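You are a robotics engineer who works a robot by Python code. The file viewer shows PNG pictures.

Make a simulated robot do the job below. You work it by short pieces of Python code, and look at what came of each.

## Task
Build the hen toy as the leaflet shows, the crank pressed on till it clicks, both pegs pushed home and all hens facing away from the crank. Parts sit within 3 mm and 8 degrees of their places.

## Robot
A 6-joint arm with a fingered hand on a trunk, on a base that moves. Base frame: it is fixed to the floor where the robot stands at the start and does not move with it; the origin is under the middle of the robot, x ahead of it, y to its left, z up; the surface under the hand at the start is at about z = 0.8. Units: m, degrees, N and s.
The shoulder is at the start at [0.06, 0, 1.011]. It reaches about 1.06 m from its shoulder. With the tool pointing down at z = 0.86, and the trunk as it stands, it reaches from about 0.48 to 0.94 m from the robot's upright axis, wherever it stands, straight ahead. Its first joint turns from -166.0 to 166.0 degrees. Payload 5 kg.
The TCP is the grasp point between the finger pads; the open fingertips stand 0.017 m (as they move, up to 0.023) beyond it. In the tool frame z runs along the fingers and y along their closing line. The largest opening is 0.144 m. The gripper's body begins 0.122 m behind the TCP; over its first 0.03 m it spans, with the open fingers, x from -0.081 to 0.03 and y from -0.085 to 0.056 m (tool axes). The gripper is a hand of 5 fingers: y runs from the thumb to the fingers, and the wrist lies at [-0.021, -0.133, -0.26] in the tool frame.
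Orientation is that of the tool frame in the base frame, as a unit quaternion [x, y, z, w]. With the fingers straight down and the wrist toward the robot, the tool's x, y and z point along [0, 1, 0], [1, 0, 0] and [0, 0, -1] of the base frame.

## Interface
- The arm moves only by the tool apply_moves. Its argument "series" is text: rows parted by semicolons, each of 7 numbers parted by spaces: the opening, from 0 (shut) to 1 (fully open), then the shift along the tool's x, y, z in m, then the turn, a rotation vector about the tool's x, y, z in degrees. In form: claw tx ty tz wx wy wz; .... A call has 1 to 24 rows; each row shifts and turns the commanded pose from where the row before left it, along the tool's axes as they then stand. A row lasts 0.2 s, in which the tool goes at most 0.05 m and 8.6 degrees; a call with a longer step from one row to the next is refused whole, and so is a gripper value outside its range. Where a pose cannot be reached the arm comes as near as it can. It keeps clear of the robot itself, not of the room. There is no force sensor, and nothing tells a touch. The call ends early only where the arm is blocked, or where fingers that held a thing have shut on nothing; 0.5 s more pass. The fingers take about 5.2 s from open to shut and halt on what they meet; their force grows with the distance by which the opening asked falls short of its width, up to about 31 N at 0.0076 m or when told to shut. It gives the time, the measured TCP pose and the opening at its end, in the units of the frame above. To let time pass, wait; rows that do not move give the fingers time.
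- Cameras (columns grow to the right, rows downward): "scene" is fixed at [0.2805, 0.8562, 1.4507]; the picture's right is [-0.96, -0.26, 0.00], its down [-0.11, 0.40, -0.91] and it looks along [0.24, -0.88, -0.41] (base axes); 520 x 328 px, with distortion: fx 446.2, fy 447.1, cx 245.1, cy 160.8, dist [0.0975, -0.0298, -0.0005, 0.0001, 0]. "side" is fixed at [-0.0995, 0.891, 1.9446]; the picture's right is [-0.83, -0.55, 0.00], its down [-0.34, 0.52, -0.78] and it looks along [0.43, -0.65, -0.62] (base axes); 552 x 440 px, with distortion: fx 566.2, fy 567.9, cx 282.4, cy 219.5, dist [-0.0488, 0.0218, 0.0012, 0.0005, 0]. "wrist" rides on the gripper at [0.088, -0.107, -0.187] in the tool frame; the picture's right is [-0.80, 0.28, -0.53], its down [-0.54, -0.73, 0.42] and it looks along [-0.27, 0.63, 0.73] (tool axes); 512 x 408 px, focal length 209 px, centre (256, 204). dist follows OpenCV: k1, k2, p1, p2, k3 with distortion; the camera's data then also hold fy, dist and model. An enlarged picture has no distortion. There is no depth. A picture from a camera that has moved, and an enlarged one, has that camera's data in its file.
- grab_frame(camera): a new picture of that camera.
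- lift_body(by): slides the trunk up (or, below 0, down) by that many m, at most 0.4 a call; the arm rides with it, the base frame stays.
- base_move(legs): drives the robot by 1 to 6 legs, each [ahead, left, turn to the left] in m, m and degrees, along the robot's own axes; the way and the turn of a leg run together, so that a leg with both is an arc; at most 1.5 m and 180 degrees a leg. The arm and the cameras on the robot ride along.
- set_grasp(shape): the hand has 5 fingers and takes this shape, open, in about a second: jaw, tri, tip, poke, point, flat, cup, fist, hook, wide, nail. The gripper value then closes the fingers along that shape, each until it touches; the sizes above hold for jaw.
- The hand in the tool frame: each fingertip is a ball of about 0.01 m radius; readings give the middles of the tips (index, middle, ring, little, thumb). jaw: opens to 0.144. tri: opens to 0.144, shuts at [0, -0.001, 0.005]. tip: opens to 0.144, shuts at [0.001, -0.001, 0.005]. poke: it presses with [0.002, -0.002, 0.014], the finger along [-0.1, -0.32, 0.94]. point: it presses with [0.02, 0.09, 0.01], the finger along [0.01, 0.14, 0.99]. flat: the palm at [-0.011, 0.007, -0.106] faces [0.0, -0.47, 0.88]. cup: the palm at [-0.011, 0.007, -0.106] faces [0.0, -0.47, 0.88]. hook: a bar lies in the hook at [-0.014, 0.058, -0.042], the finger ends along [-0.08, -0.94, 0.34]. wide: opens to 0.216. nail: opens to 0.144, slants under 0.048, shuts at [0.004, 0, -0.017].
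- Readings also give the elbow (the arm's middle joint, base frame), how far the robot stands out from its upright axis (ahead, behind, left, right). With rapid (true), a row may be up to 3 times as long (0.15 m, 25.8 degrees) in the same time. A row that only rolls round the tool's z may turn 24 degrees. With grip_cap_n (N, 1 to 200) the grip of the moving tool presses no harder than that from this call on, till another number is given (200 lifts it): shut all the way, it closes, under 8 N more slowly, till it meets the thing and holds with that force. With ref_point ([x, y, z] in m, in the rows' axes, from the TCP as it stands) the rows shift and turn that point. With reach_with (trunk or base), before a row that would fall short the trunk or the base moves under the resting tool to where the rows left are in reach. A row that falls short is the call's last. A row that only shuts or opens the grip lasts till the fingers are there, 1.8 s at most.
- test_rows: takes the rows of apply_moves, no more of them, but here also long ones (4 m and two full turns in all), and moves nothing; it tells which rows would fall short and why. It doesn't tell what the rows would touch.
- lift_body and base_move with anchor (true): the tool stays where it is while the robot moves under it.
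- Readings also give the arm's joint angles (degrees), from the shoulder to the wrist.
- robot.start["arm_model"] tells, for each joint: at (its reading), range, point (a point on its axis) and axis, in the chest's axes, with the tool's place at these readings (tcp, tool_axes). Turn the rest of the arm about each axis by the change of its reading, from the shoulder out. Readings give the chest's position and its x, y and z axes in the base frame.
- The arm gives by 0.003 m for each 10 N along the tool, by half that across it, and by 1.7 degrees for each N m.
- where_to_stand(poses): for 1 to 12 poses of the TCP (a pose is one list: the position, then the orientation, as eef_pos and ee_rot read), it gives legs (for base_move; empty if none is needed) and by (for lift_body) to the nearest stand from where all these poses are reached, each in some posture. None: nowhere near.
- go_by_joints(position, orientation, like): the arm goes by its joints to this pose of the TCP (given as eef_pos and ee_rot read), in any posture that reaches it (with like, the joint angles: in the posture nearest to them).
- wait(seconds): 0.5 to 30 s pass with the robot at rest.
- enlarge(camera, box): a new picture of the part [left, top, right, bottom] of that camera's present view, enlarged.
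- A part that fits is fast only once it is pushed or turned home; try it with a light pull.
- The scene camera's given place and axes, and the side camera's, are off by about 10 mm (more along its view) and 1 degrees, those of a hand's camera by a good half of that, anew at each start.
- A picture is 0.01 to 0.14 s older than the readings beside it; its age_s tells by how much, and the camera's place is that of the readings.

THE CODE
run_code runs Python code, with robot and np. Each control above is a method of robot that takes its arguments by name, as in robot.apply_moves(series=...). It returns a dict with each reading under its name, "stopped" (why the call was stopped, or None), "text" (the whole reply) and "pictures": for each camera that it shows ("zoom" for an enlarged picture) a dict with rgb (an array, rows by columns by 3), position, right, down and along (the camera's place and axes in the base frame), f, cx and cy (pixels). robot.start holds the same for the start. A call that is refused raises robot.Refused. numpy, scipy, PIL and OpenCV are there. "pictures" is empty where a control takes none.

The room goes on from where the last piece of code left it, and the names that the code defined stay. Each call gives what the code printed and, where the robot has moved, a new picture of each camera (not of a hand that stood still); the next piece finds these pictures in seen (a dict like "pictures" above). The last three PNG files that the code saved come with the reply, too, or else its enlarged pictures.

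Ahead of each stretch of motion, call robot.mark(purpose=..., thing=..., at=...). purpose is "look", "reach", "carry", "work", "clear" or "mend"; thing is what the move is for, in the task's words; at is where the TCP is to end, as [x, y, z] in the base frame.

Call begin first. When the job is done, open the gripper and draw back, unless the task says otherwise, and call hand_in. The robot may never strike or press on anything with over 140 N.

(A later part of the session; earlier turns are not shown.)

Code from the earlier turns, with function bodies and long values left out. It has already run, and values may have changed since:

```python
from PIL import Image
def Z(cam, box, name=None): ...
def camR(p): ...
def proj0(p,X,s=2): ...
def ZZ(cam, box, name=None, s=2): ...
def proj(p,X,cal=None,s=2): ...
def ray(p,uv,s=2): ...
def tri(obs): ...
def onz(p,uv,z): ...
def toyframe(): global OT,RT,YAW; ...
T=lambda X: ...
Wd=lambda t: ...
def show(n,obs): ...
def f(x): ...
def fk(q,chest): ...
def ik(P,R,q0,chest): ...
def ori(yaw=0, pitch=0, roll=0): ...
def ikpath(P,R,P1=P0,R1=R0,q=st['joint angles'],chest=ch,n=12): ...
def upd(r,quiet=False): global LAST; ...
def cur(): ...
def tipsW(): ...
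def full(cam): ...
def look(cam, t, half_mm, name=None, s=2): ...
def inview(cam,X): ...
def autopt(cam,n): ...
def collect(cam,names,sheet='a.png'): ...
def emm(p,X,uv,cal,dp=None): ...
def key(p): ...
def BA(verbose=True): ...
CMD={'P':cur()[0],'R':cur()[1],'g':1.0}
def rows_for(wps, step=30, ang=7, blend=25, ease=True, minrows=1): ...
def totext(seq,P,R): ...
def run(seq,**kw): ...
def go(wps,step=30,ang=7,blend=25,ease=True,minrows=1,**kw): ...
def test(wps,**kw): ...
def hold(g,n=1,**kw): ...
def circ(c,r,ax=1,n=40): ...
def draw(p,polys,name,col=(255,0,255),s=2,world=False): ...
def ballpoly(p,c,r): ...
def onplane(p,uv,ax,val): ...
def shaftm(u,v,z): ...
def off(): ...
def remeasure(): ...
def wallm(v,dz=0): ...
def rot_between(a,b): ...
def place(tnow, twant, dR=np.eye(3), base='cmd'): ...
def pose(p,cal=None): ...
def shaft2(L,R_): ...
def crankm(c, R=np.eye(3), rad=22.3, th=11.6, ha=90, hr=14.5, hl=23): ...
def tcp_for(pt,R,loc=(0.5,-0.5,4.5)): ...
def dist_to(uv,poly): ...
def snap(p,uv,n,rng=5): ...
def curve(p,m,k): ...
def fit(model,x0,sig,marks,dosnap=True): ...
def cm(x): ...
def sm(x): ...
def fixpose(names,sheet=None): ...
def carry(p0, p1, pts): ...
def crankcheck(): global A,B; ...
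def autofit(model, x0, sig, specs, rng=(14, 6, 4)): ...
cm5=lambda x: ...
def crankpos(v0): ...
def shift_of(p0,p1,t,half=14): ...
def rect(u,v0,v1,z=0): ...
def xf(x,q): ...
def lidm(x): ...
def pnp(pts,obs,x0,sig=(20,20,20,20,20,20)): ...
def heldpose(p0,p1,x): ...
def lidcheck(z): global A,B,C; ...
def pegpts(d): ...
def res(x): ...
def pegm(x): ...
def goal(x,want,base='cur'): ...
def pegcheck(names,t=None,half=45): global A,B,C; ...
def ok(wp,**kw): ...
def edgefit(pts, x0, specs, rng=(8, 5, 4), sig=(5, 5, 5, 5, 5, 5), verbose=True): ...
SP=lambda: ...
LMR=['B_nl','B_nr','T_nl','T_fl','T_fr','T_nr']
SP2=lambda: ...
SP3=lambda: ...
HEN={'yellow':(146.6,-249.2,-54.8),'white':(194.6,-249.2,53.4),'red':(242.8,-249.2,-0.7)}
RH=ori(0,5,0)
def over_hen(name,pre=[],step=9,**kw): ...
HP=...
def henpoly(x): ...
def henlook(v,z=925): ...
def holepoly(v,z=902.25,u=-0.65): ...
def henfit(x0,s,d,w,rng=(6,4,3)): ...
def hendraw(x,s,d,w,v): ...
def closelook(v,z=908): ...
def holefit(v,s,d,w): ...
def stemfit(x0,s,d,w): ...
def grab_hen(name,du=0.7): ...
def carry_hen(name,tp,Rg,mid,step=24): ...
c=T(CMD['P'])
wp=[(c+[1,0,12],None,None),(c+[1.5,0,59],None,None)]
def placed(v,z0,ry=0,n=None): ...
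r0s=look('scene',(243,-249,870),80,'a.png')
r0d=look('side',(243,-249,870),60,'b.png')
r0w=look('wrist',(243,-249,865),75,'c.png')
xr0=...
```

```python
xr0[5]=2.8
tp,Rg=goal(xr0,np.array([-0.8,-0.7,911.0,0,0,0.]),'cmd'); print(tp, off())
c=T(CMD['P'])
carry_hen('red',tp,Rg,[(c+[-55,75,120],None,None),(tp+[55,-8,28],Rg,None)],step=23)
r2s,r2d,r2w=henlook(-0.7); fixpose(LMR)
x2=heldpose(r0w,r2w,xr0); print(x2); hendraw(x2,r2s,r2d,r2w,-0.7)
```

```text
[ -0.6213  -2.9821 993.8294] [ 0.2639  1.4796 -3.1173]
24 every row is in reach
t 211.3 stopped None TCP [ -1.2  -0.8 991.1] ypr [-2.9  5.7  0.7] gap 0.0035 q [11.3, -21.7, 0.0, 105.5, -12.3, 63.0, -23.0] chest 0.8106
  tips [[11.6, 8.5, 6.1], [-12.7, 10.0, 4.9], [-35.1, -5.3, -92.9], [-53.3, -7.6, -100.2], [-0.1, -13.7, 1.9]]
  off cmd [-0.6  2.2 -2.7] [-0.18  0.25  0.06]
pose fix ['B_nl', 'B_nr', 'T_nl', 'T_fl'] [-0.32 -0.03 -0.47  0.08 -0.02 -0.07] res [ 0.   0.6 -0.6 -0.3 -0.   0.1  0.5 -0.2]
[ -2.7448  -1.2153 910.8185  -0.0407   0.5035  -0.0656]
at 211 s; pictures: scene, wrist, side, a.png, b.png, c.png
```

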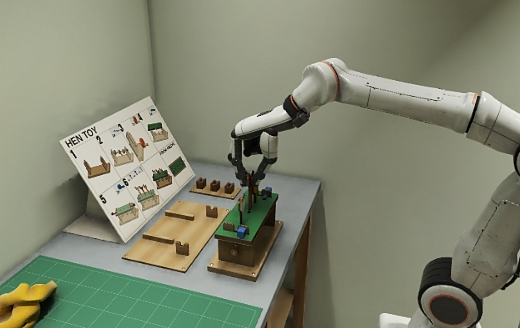

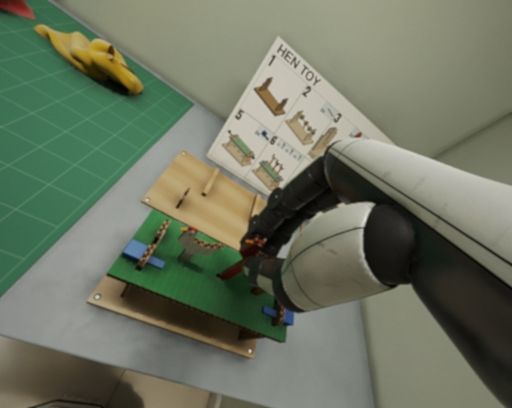

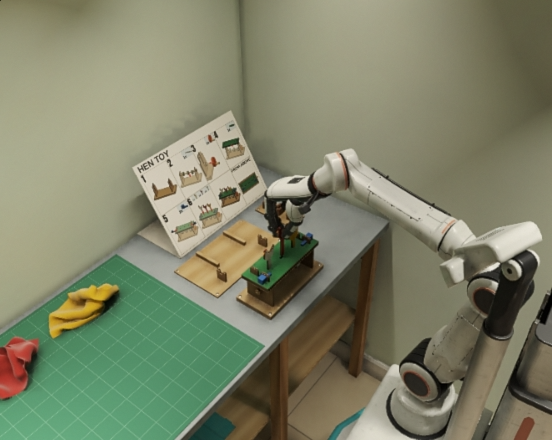

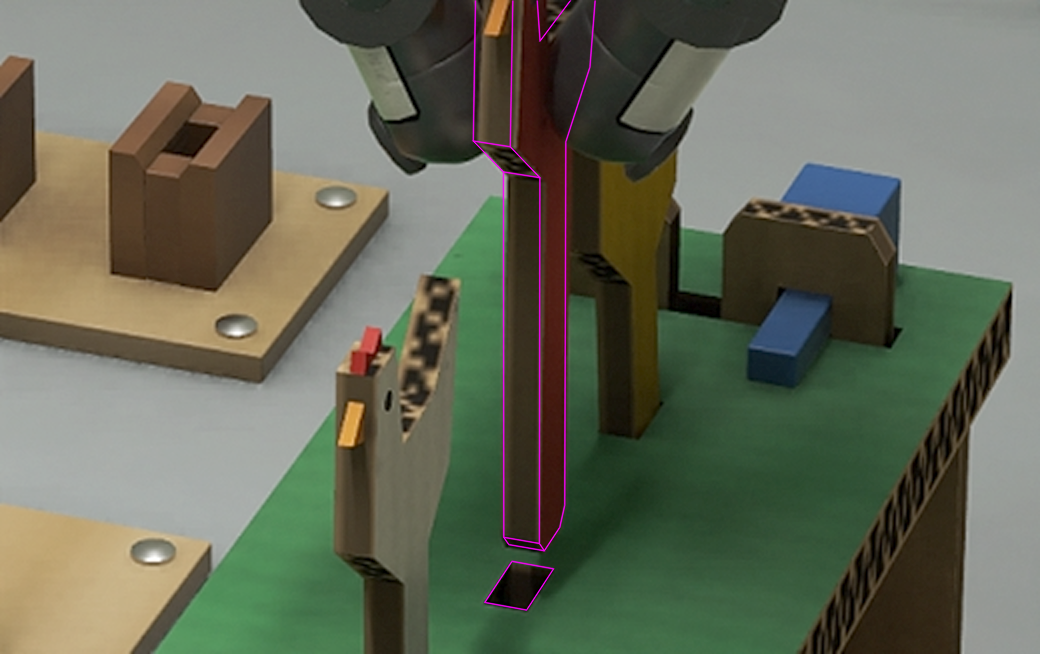

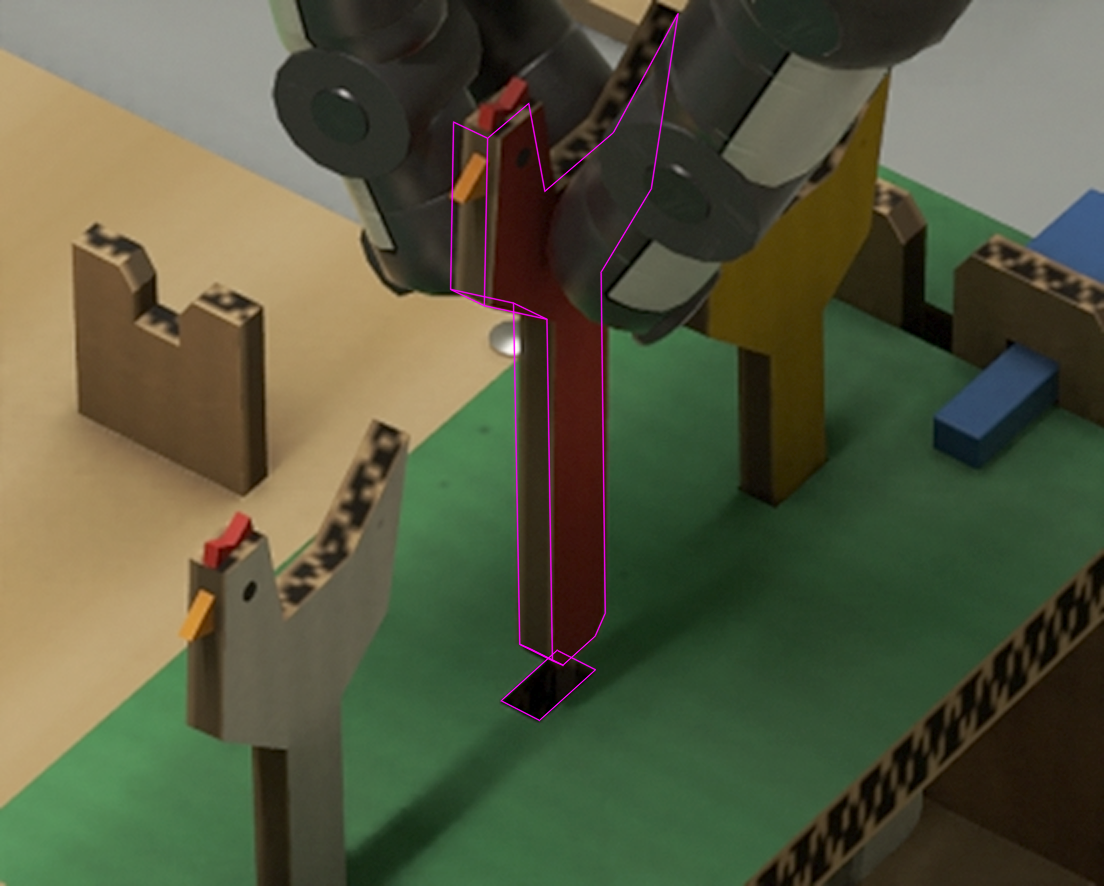

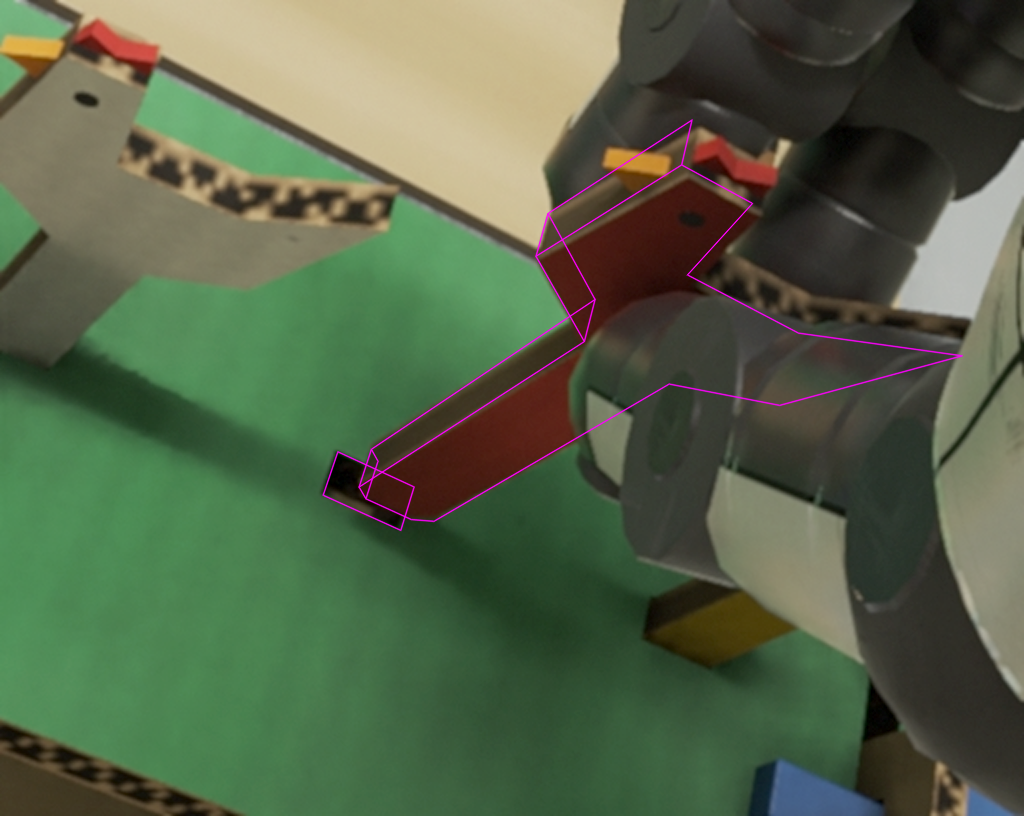

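```python
holefit(-0.7,r2s,r2d,r2w)
x2a=pnp(HP,[(r2s,{'A':(543,177),'d':(545,549),'f':(508,545),'K':(516,147)}),(r2d,{'A':(553,320),'M':(499,138),'E':(523,157),'O':(540,102),'d':(563,663)}),(r2w,{'K':(540,262),'M':(692,173),'O':(763,213),'E':(691,219),'a':(362,482)})],x2)
x2b=henfit(x2a,r2s,r2d,r2w); x2c=stemfit(x2b,r2s,r2d,r2w); hendraw(x2b,r2s,r2d,r2w,-0.7)
```

```text
edge pose [ -0.79  -0.48 902.23   0.    -0.    -0.  ] sd [0.15 0.21 0.17 0.1  0.1  0.1 ]
{'sc:pq': -0.1, 'sc:qr': -0.1, 'si:pq': 0.0, 'si:qr': 0.1, 'wr:pq': 0.2, 'wr:qr': 0.0}
pose [ -2.41  -1.6  910.61   0.36  -0.14   0.  ] sd [0.14 0.16 0.17 0.09 0.14 0.86] 
res [1.2 2.4 1.2 1.8 1.8 1.5 4.5 1.2 0.8 2.7 5.5 4.8 1.  4.6]
edge pose [ -2.31  -1.42 909.95   0.53  -0.36  -0.86] sd [0.16 0.3  0.24 0.19 0.16 0.78]
{'sc:aA': 1.5, 'sc:bB': -0.3, 'sc:cC': 1.1, 'sc:df': 1.3, 'sc:de': 0.1, 'sc:KA': 1.9, 'sc:LB': 1.3, 'si:aA': 1.1, 'si:bB': 0.3, 'si:cC': -0.0, 'si:KM': 1.2, 'si:de': -0.5, 'si:df': -0.3, 'si:MO': 0.6, 'si:OP': -2.0, 'wr:aA': 0.1, 'wr:cC': -1.3, 'wr:KM': -1.4, 'wr:MO': -1.7, 'wr:KA': -0.8, 'wr:OP': 0.0, 'wr:de': 0.1, 'wr:bB': -1.3}
edge pose [ -2.83  -0.76 910.68   0.86   0.04   0.8 ] sd [0.18 0.34 0.29 0.3  0.26 1.04]
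{'sc:aA': 0.0, 'sc:bB': 1.9, 'sc:cC': 0.0, 'sc:df': -0.6, 'sc:de': -0.4, 'si:aA': 0.3, 'si:bB': 0.1, 'si:cC': 1.2, 'si:de': -0.9, 'si:df': -0.3, 'wr:aA': 0.1, 'wr:bB': -0.6, 'wr:cC': -0.4, 'wr:de': -0.1, 'wr:KA': -0.2}
at 211 s; pictures: a.png, b.png, c.png
```

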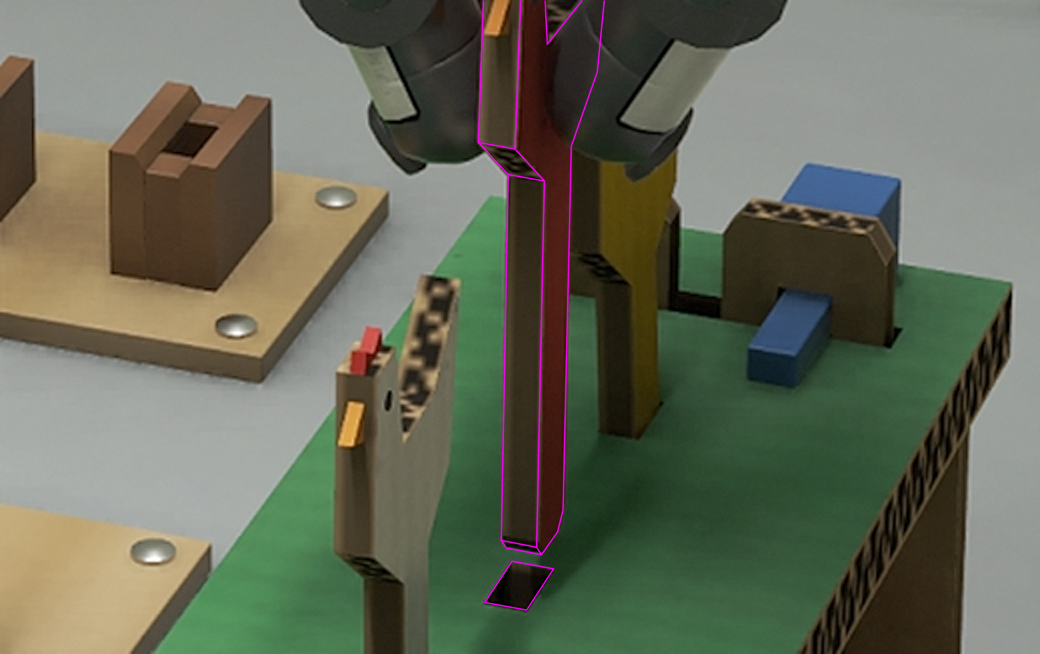

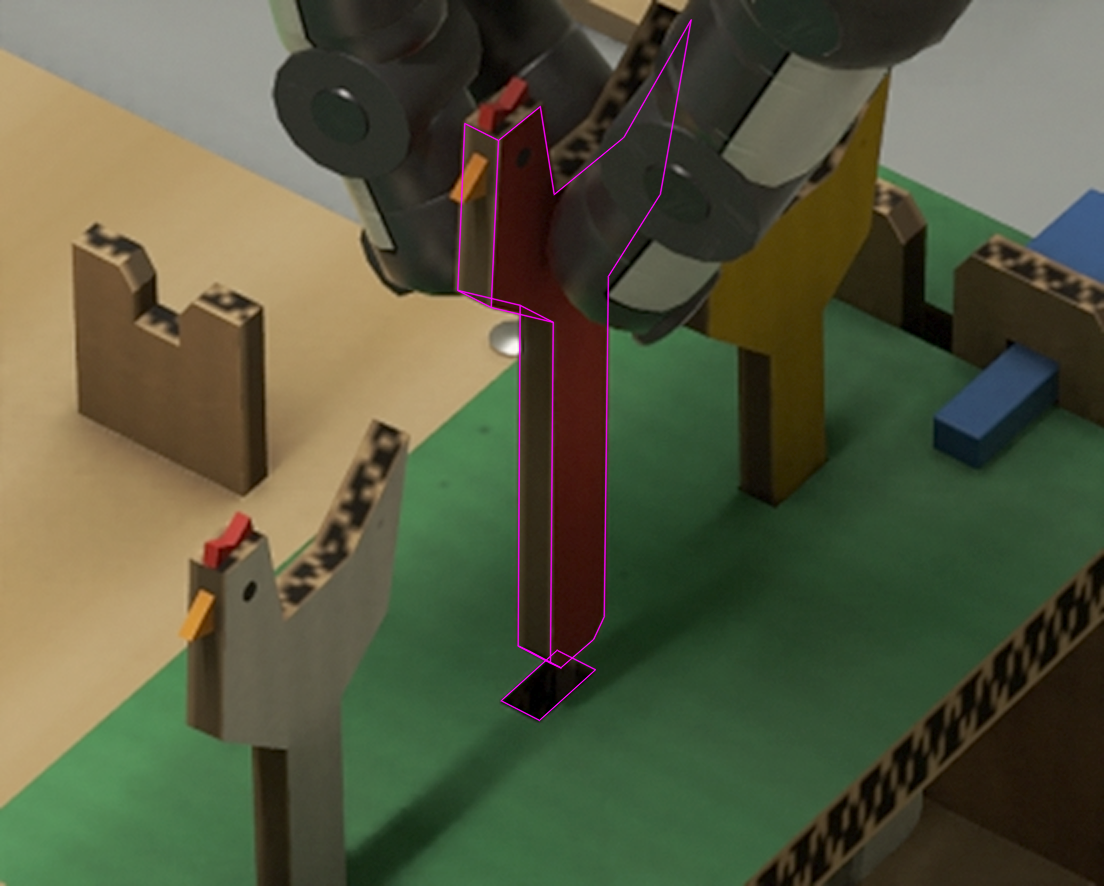

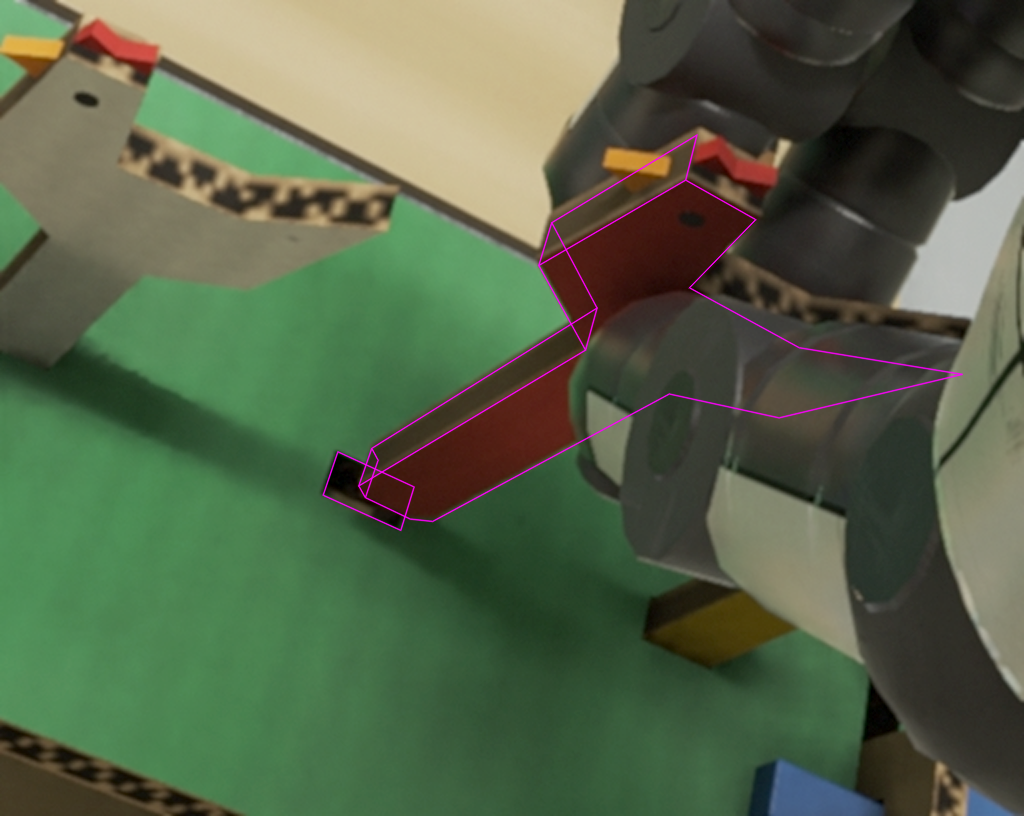

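```python
xe=(x2a+x2b+x2c)/3; print(xe)
c=T(CMD['P'])
go([(c+[1.7,0.6,-6.6],None,None)],step=3)
r3s,r3d,r3w=closelook(-0.7); fixpose(LMR)
x3=heldpose(r2w,r3w,xe); print(x3)
holefit(-0.7,r3s,r3d,r3w)
x3b=stemfit(x3,r3s,r3d,r3w)
for p,n in ((r3s,'a.png'),(r3d,'b.png'),(r3w,'c.png')): draw(p,[],n)
```

```text
[ -2.5159  -1.2608 910.4145   0.5825  -0.1529  -0.0169]
t 212.2 stopped None TCP [ -0.3   0.5 986.2] ypr [-2.9  5.7  0.7] gap 0.0035 q [11.1, -21.6, 0.0, 106.2, -12.1, 62.0, -22.5] chest 0.8106
  tips [[11.6, 8.5, 6.1], [-12.7, 10.0, 4.9], [-35.1, -5.3, -92.9], [-53.3, -7.6, -100.2], [-0.1, -13.7, 1.9]]
  off cmd [-1.3  2.9 -1. ] [-0.18  0.25  0.06]
pose fix ['B_nl', 'B_nr', 'T_nl', 'T_fl'] [-0.66 -0.13  0.18  0.   -0.02 -0.1 ] res [ 0.2  0.3 -0.2  0.1 -0.4 -0.   0.5 -0.2]
[ -0.6606  -0.2257 904.8088   0.6197  -0.1556  -0.0025]
edge pose [ -0.83  -0.4  902.21  -0.    -0.    -0.  ] sd [0.13 0.17 0.16 0.1  0.1  0.1 ]
{'sc:pq': -0.6, 'sc:qr': -0.4, 'si:pq': 0.4, 'si:qr': 0.4, 'wr:pq': 0.3, 'wr:qr': -0.1}
edge pose [ -1.33   0.55 905.32   0.92   0.    -0.23] sd [0.18 0.31 0.3  0.27 0.22 0.88]
{'sc:aA': 1.3, 'sc:bB': -1.8, 'sc:cC': 0.2, 'sc:df': -1.3, 'sc:de': -0.3, 'si:aA': 1.8, 'si:bB': 0.4, 'si:cC': 1.8, 'si:de': -0.2, 'si:df': 1.5, 'wr:aA': -0.2, 'wr:bB': -1.8, 'wr:cC': -0.8, 'wr:de': 0.1, 'wr:KA': -0.3}
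at 212 s; pictures: scene, wrist, side, a.png, b.png, c.png
```

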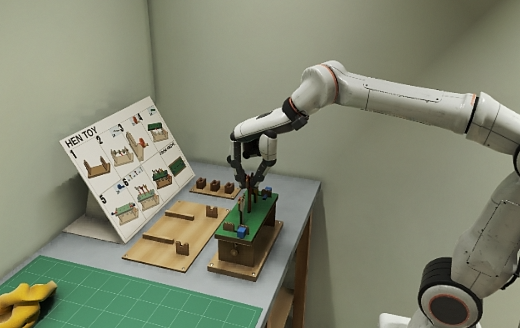

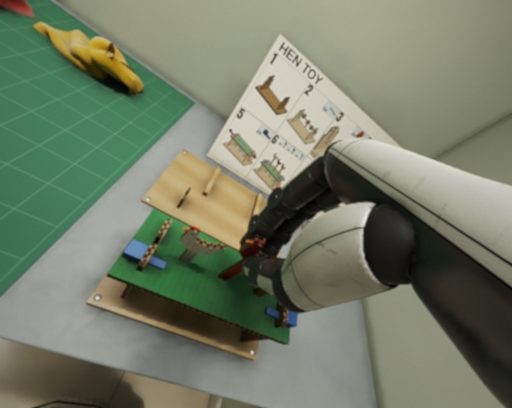

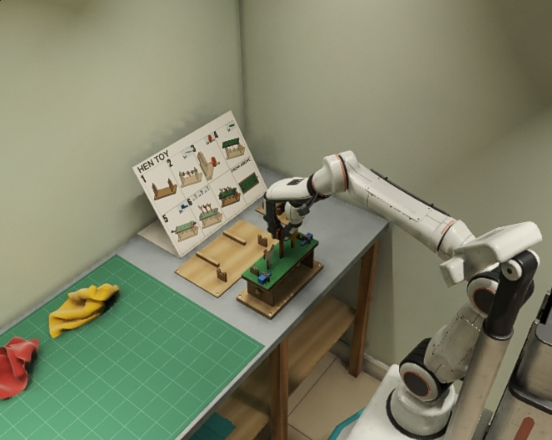

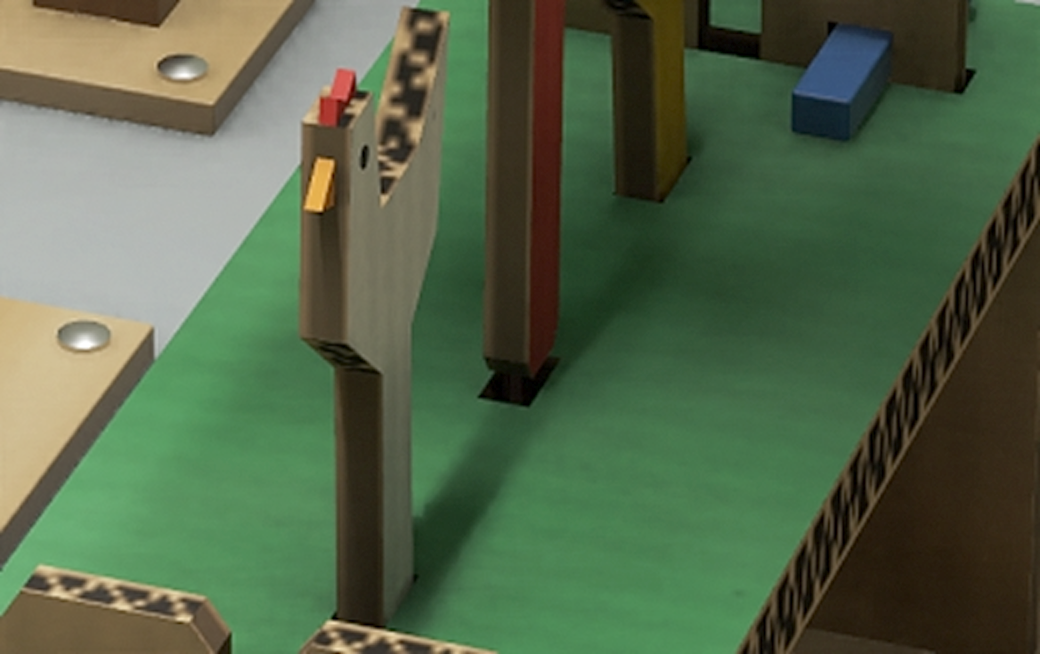

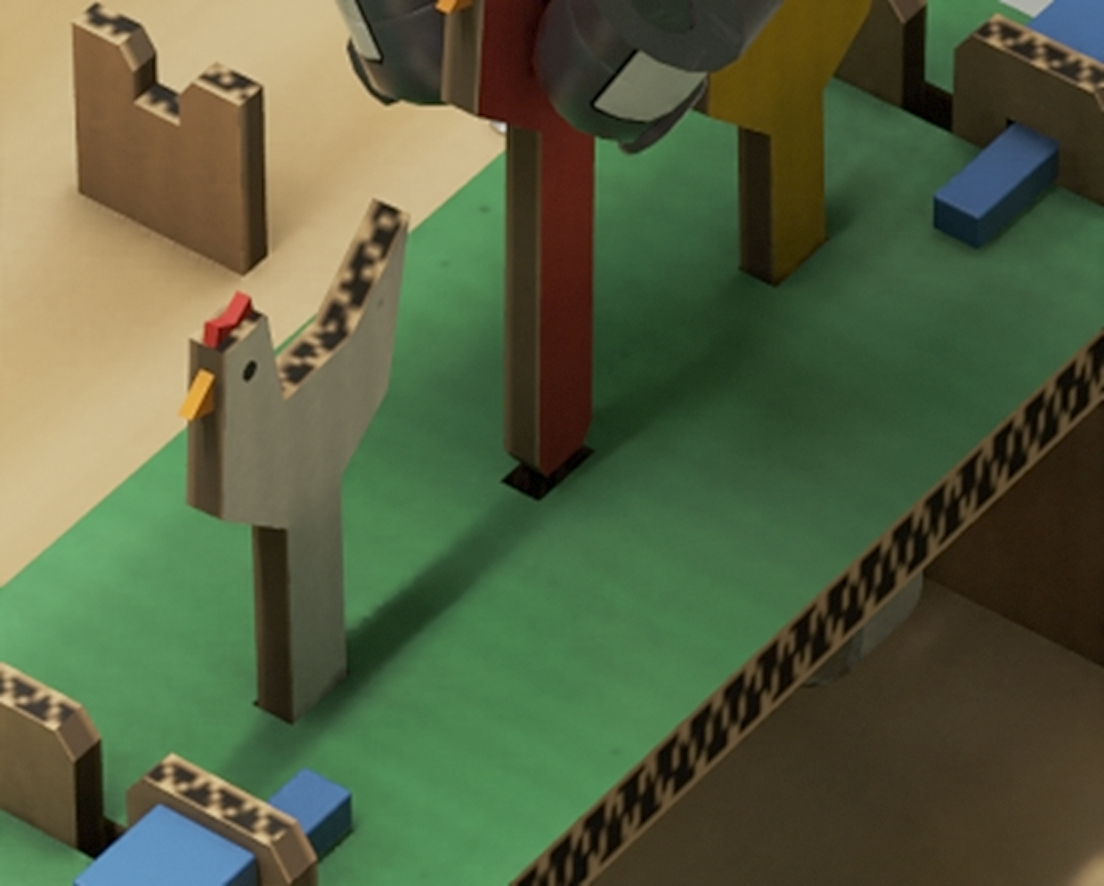

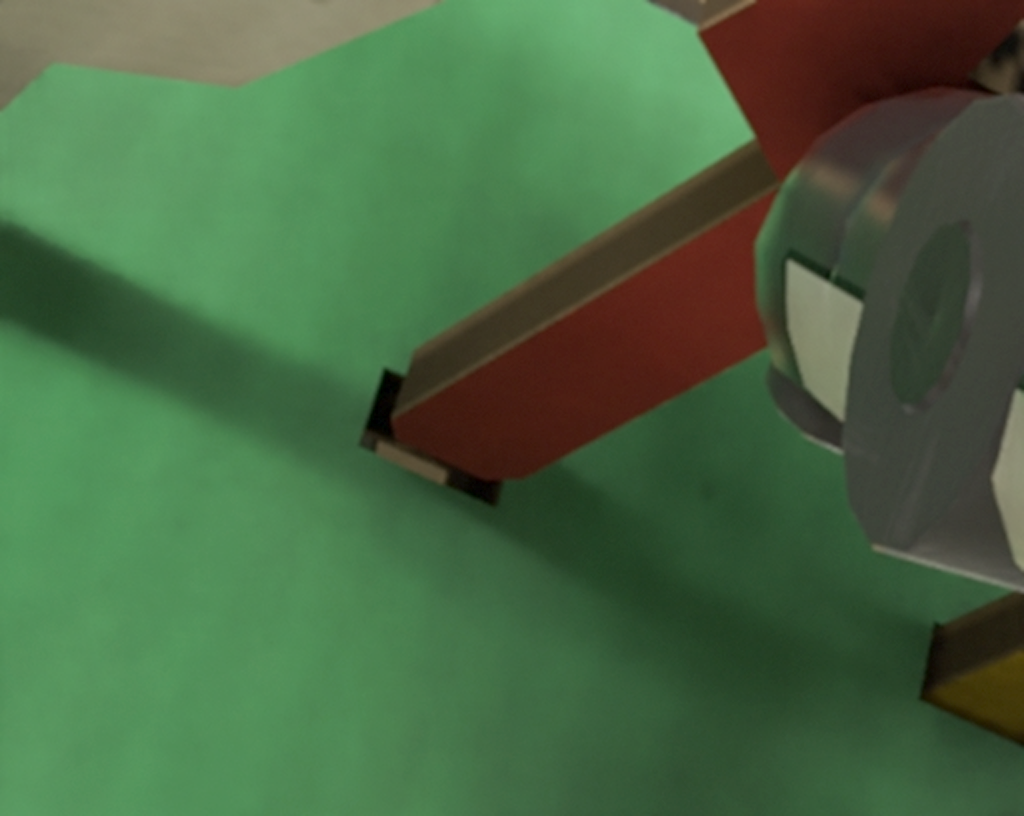

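```python
x3m=(x3+x3b)/2
c=T(CMD['P'])
go([(c+[0.1,-0.4,-2],None,None),(c+[0.1,-0.5,-8],None,None)],step=2,blend=0.5)
r4s,r4d,r4w=closelook(-0.7,920); fixpose(LMR)
x4=heldpose(r3w,r4w,x3m); print(x4); hendraw(x4,r4s,r4d,r4w,-0.5)
```

```text
t 213.4 stopped None TCP [  1.    0.1 976.5] ypr [-2.9  5.6  0.7] gap 0.0035 q [11.0, -21.7, 0.0, 107.6, -11.6, 60.5, -22.1] chest 0.8106
  tips [[11.6, 8.5, 6.1], [-12.7, 10.0, 4.9], [-35.1, -5.3, -92.9], [-53.3, -7.6, -100.2], [-0.1, -13.7, 1.9]]
  off cmd [-0.2  2.9 -2.7] [-0.02  0.24  0.06]
pose fix ['B_nl', 'B_nr', 'T_nl', 'T_fl'] [ 0.34  0.13 -0.85  0.08 -0.01 -0.09] res [ 0.   0.  -0.3 -0.2 -0.1 -0.2  0.3  0.4]
[ -0.3497   0.1708 895.7256   0.7369  -0.0935  -0.1226]
at 213 s; pictures: scene, wrist, side, a.png, b.png, c.png
```

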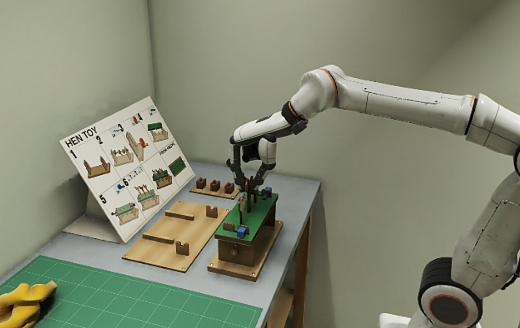

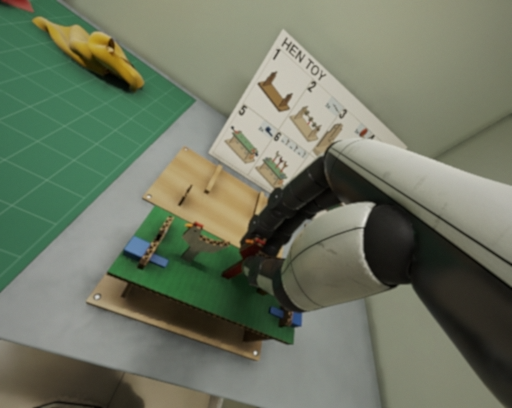

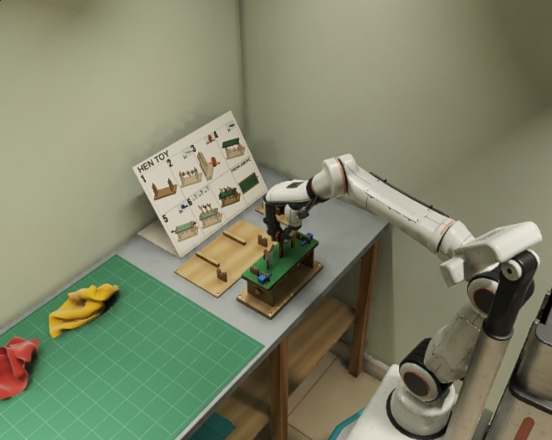

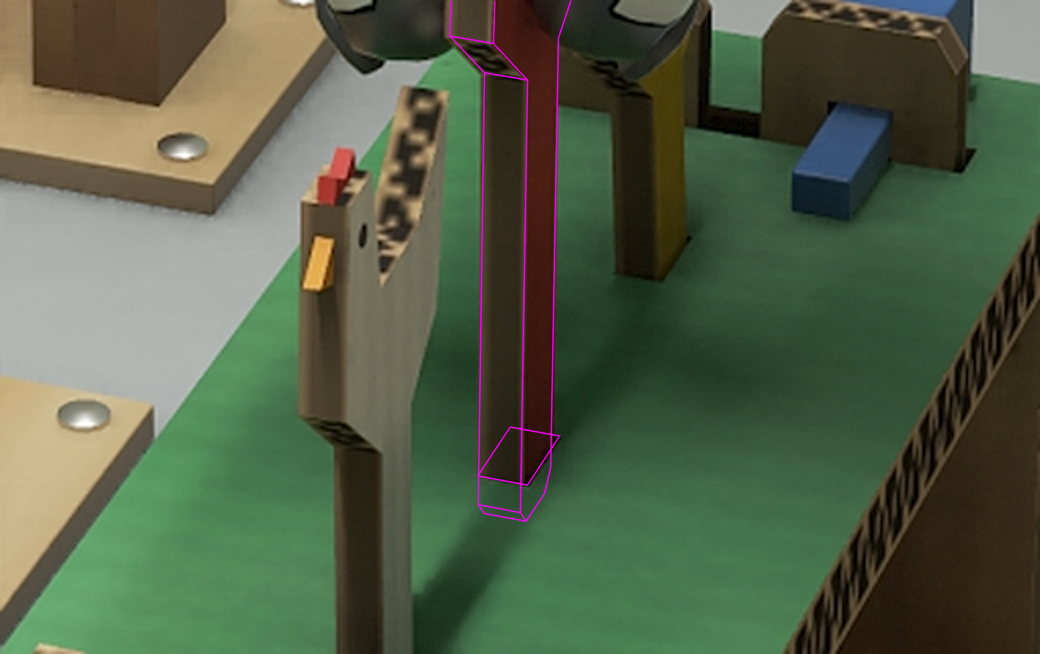

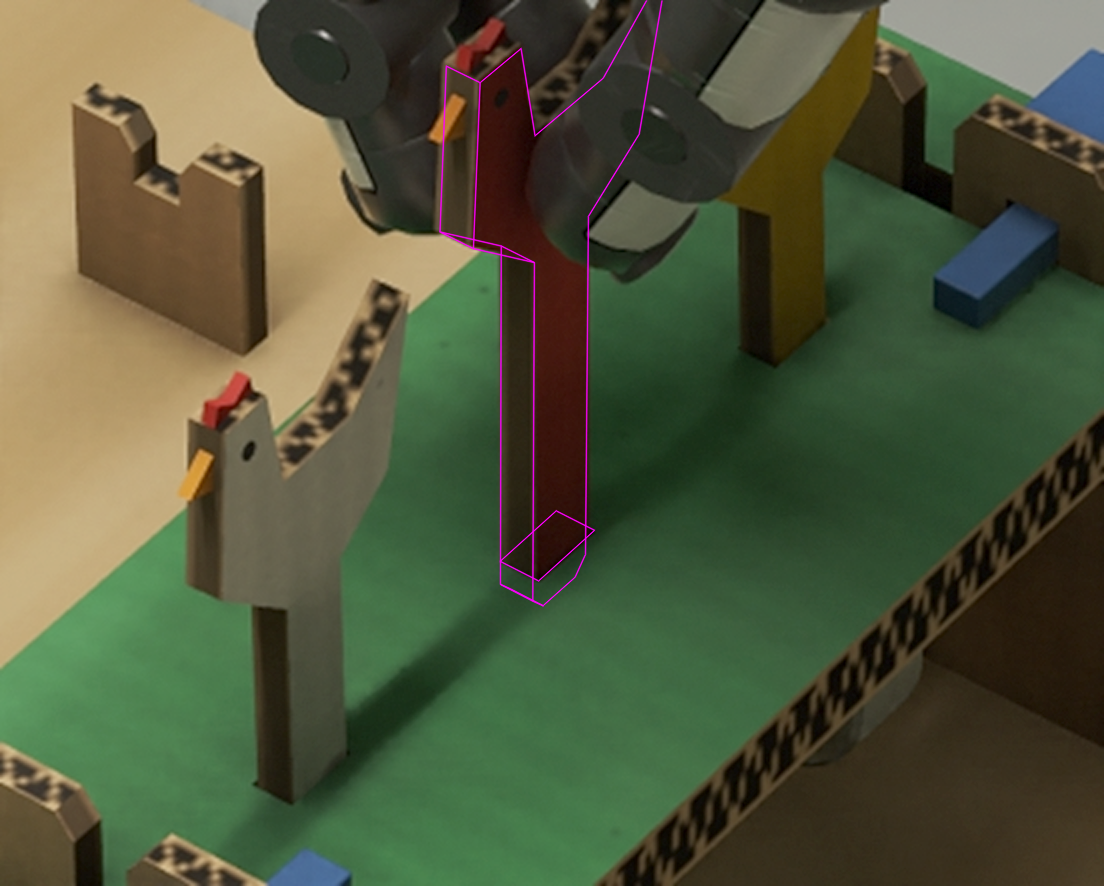

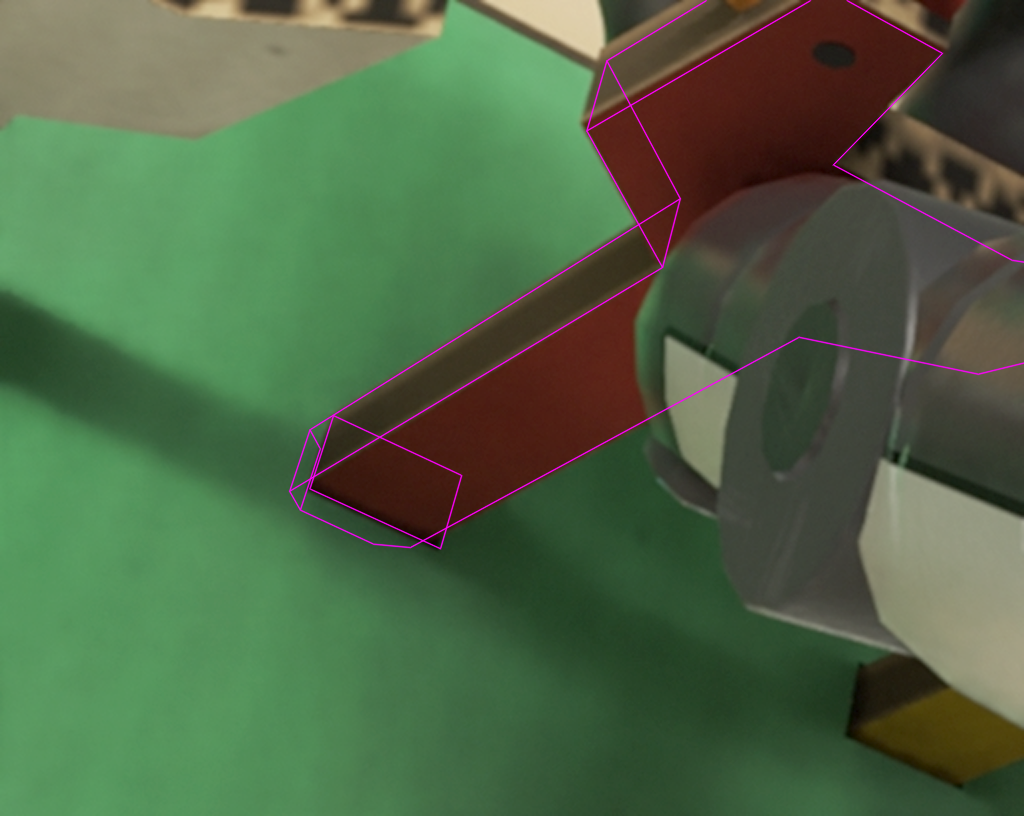

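```python
c=T(CMD['P'])
r=go([(c+[-0.1,-0.2,-6],None,None),(c+[-0.1,-0.1,-24.5],None,None)],step=4,blend=2)
r5s,r5d,r5w=henlook(-0.7,915); fixpose(LMR)
x5=heldpose(r3w,r5w,x3m); print(x5); hendraw(x5,r5s,r5d,r5w,-0.5)
```

```text
t 215.3 stopped None TCP [ -0.6  -1.4 953.7] ypr [-2.9  5.7  0.7] gap 0.0035 q [11.0, -22.3, 0.0, 111.5, -10.2, 56.6, -21.2] chest 0.8106
  tips [[11.6, 8.5, 6.1], [-12.7, 10.0, 4.9], [-35.1, -5.3, -92.9], [-53.3, -7.6, -100.2], [-0.1, -13.7, 1.9]]
  off cmd [-1.7  1.6 -1. ] [-0.18  0.25  0.06]
pose fix ['B_nl', 'B_nr', 'T_nl', 'T_fl'] [-0.82 -1.02 -0.26 -0.04 -0.02 -0.06] res [ 0.4  0.5 -0.4  0.  -0.2  0.2  0.4 -0.4]
[ -0.6145   0.4806 871.5722   0.7193  -0.108   -0.1473]
at 215 s; pictures: scene, wrist, side, a.png, b.png, c.png
```

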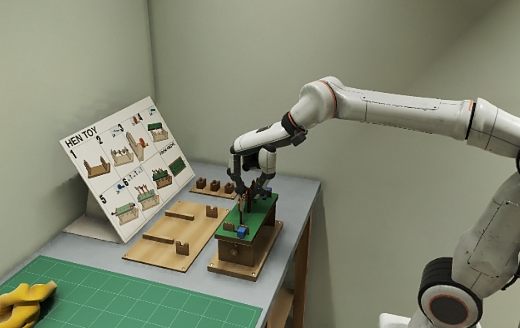

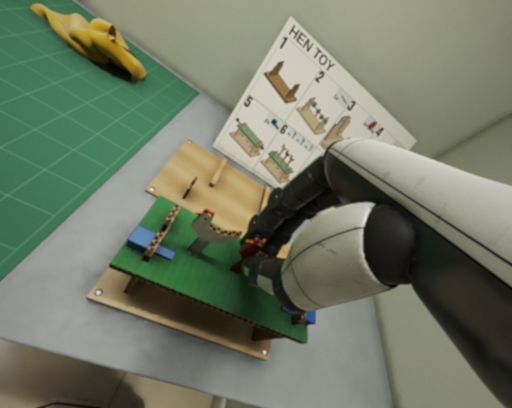

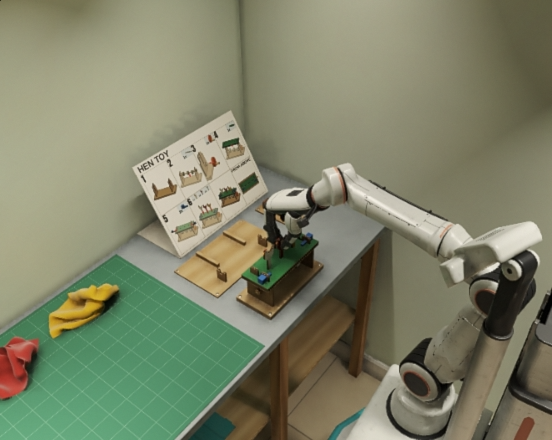

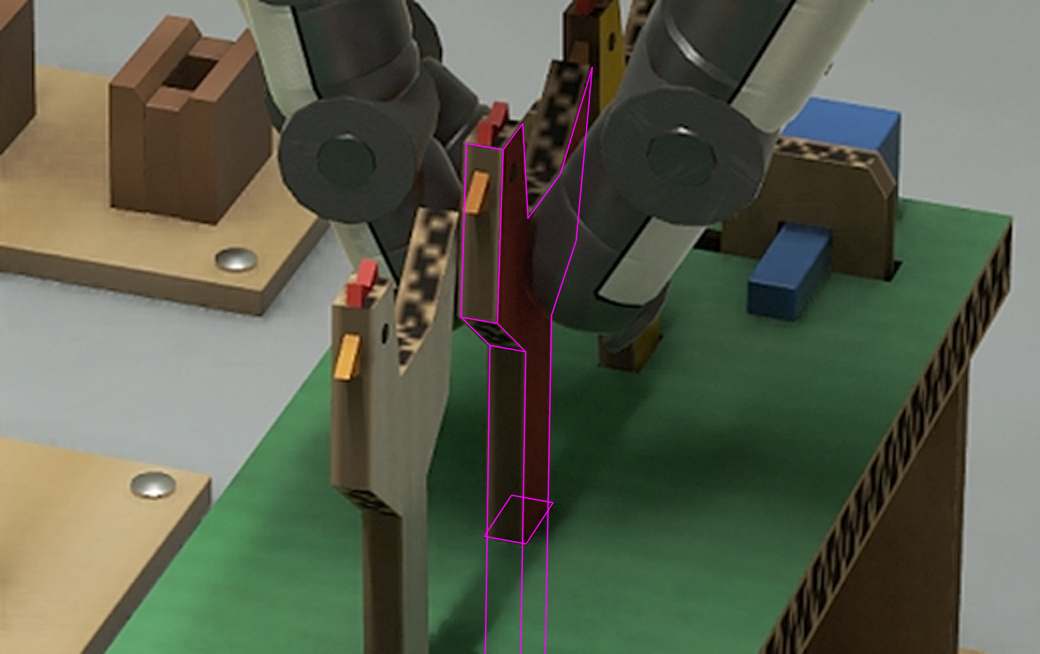

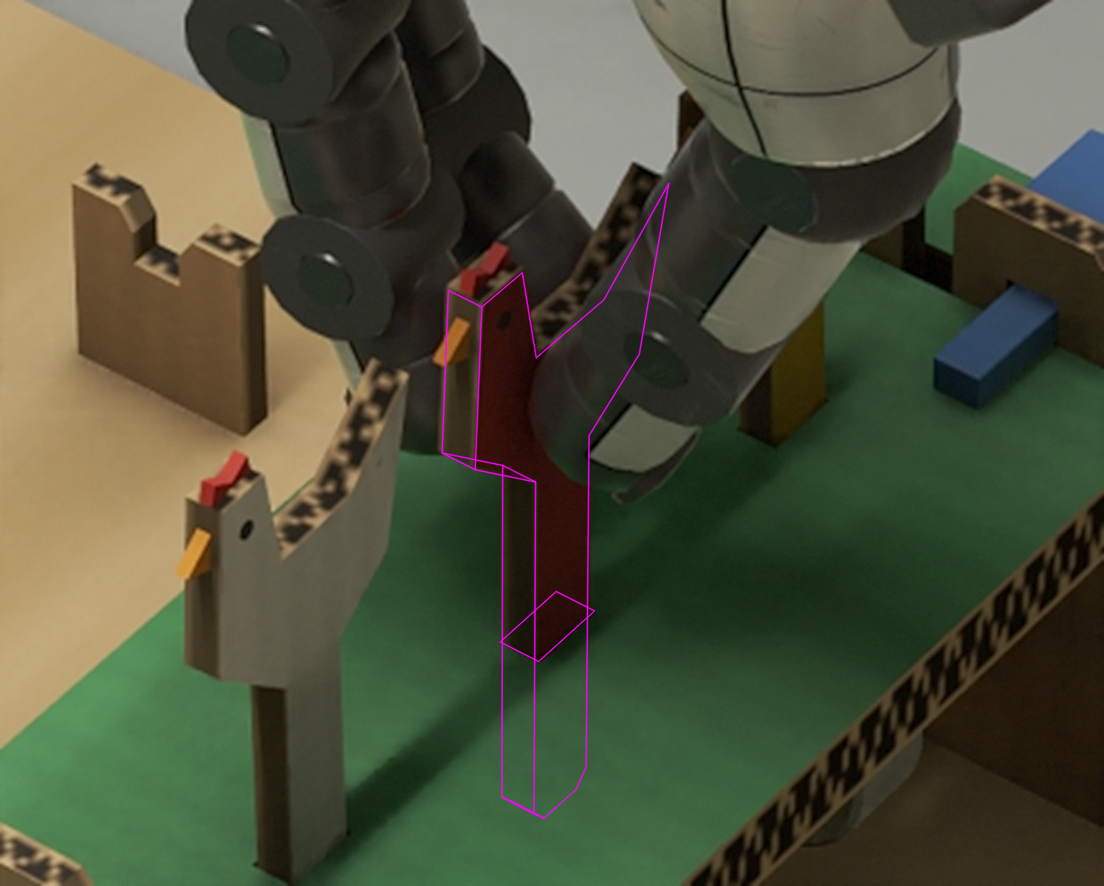

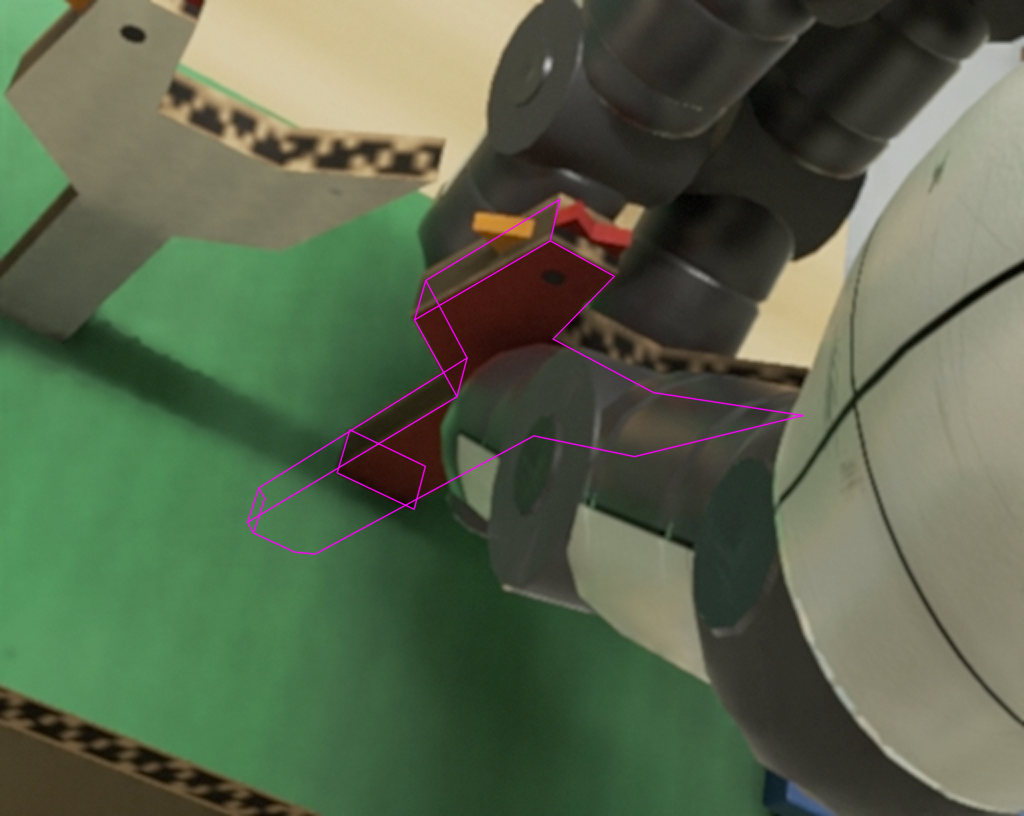

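```python
c=T(CMD['P'])
go([(c+[0,0,-3],None,None)],step=3)
robot.mark(purpose='clear',thing='red hen',at=Wd([45,-10,1085]).tolist())
hold(0.14,1)
r6s,r6d,r6w=henlook(-0.7,915); fixpose(LMR)
x6=heldpose(r3w,r6w,x3m); print(x6); hendraw(x6,r6s,r6d,r6w,-0.5)
```

```text
t 216.1 stopped None TCP [  1.   -1.7 950.1] ypr [-2.9  5.7  0.7] gap 0.0028 q [11.1, -22.4, 0.0, 112.0, -9.9, 56.0, -21.2] chest 0.8106
  tips [[11.6, 8.5, 6.1], [-12.3, 10.4, 5.4], [-35.1, -5.3, -92.9], [-53.3, -7.6, -100.2], [-0.3, -12.9, 4.3]]
  off cmd [-0.1  1.3 -1.6] [-0.18  0.25  0.06]
t 217.6 stopped None TCP [  1.   -0.9 949.7] ypr [-2.9  5.7  0.7] gap 0.0212 q [11.1, -22.4, 0.0, 112.1, -9.9, 56.0, -21.2] chest 0.8106
  tips [[12.0, 19.9, 6.4], [-12.0, 20.3, 5.1], [-35.5, -9.3, -79.9], [-52.7, -10.6, -89.9], [0.5, -21.2, 4.4]]
  off cmd [-0.  2. -2.] [-0.18  0.25  0.06]
pose fix ['B_nl', 'B_nr', 'T_nl', 'T_fl'] [ 0.21  0.42  0.39  0.07 -0.1  -0.05] res [-0.1 -0.1  0.1  0.  -0.2 -0.2  0.3  0.1]
[ -0.4592   0.0897 867.6132   0.7924  -0.1188  -0.1212]
at 218 s; pictures: scene, wrist, side, a.png, b.png, c.png
```

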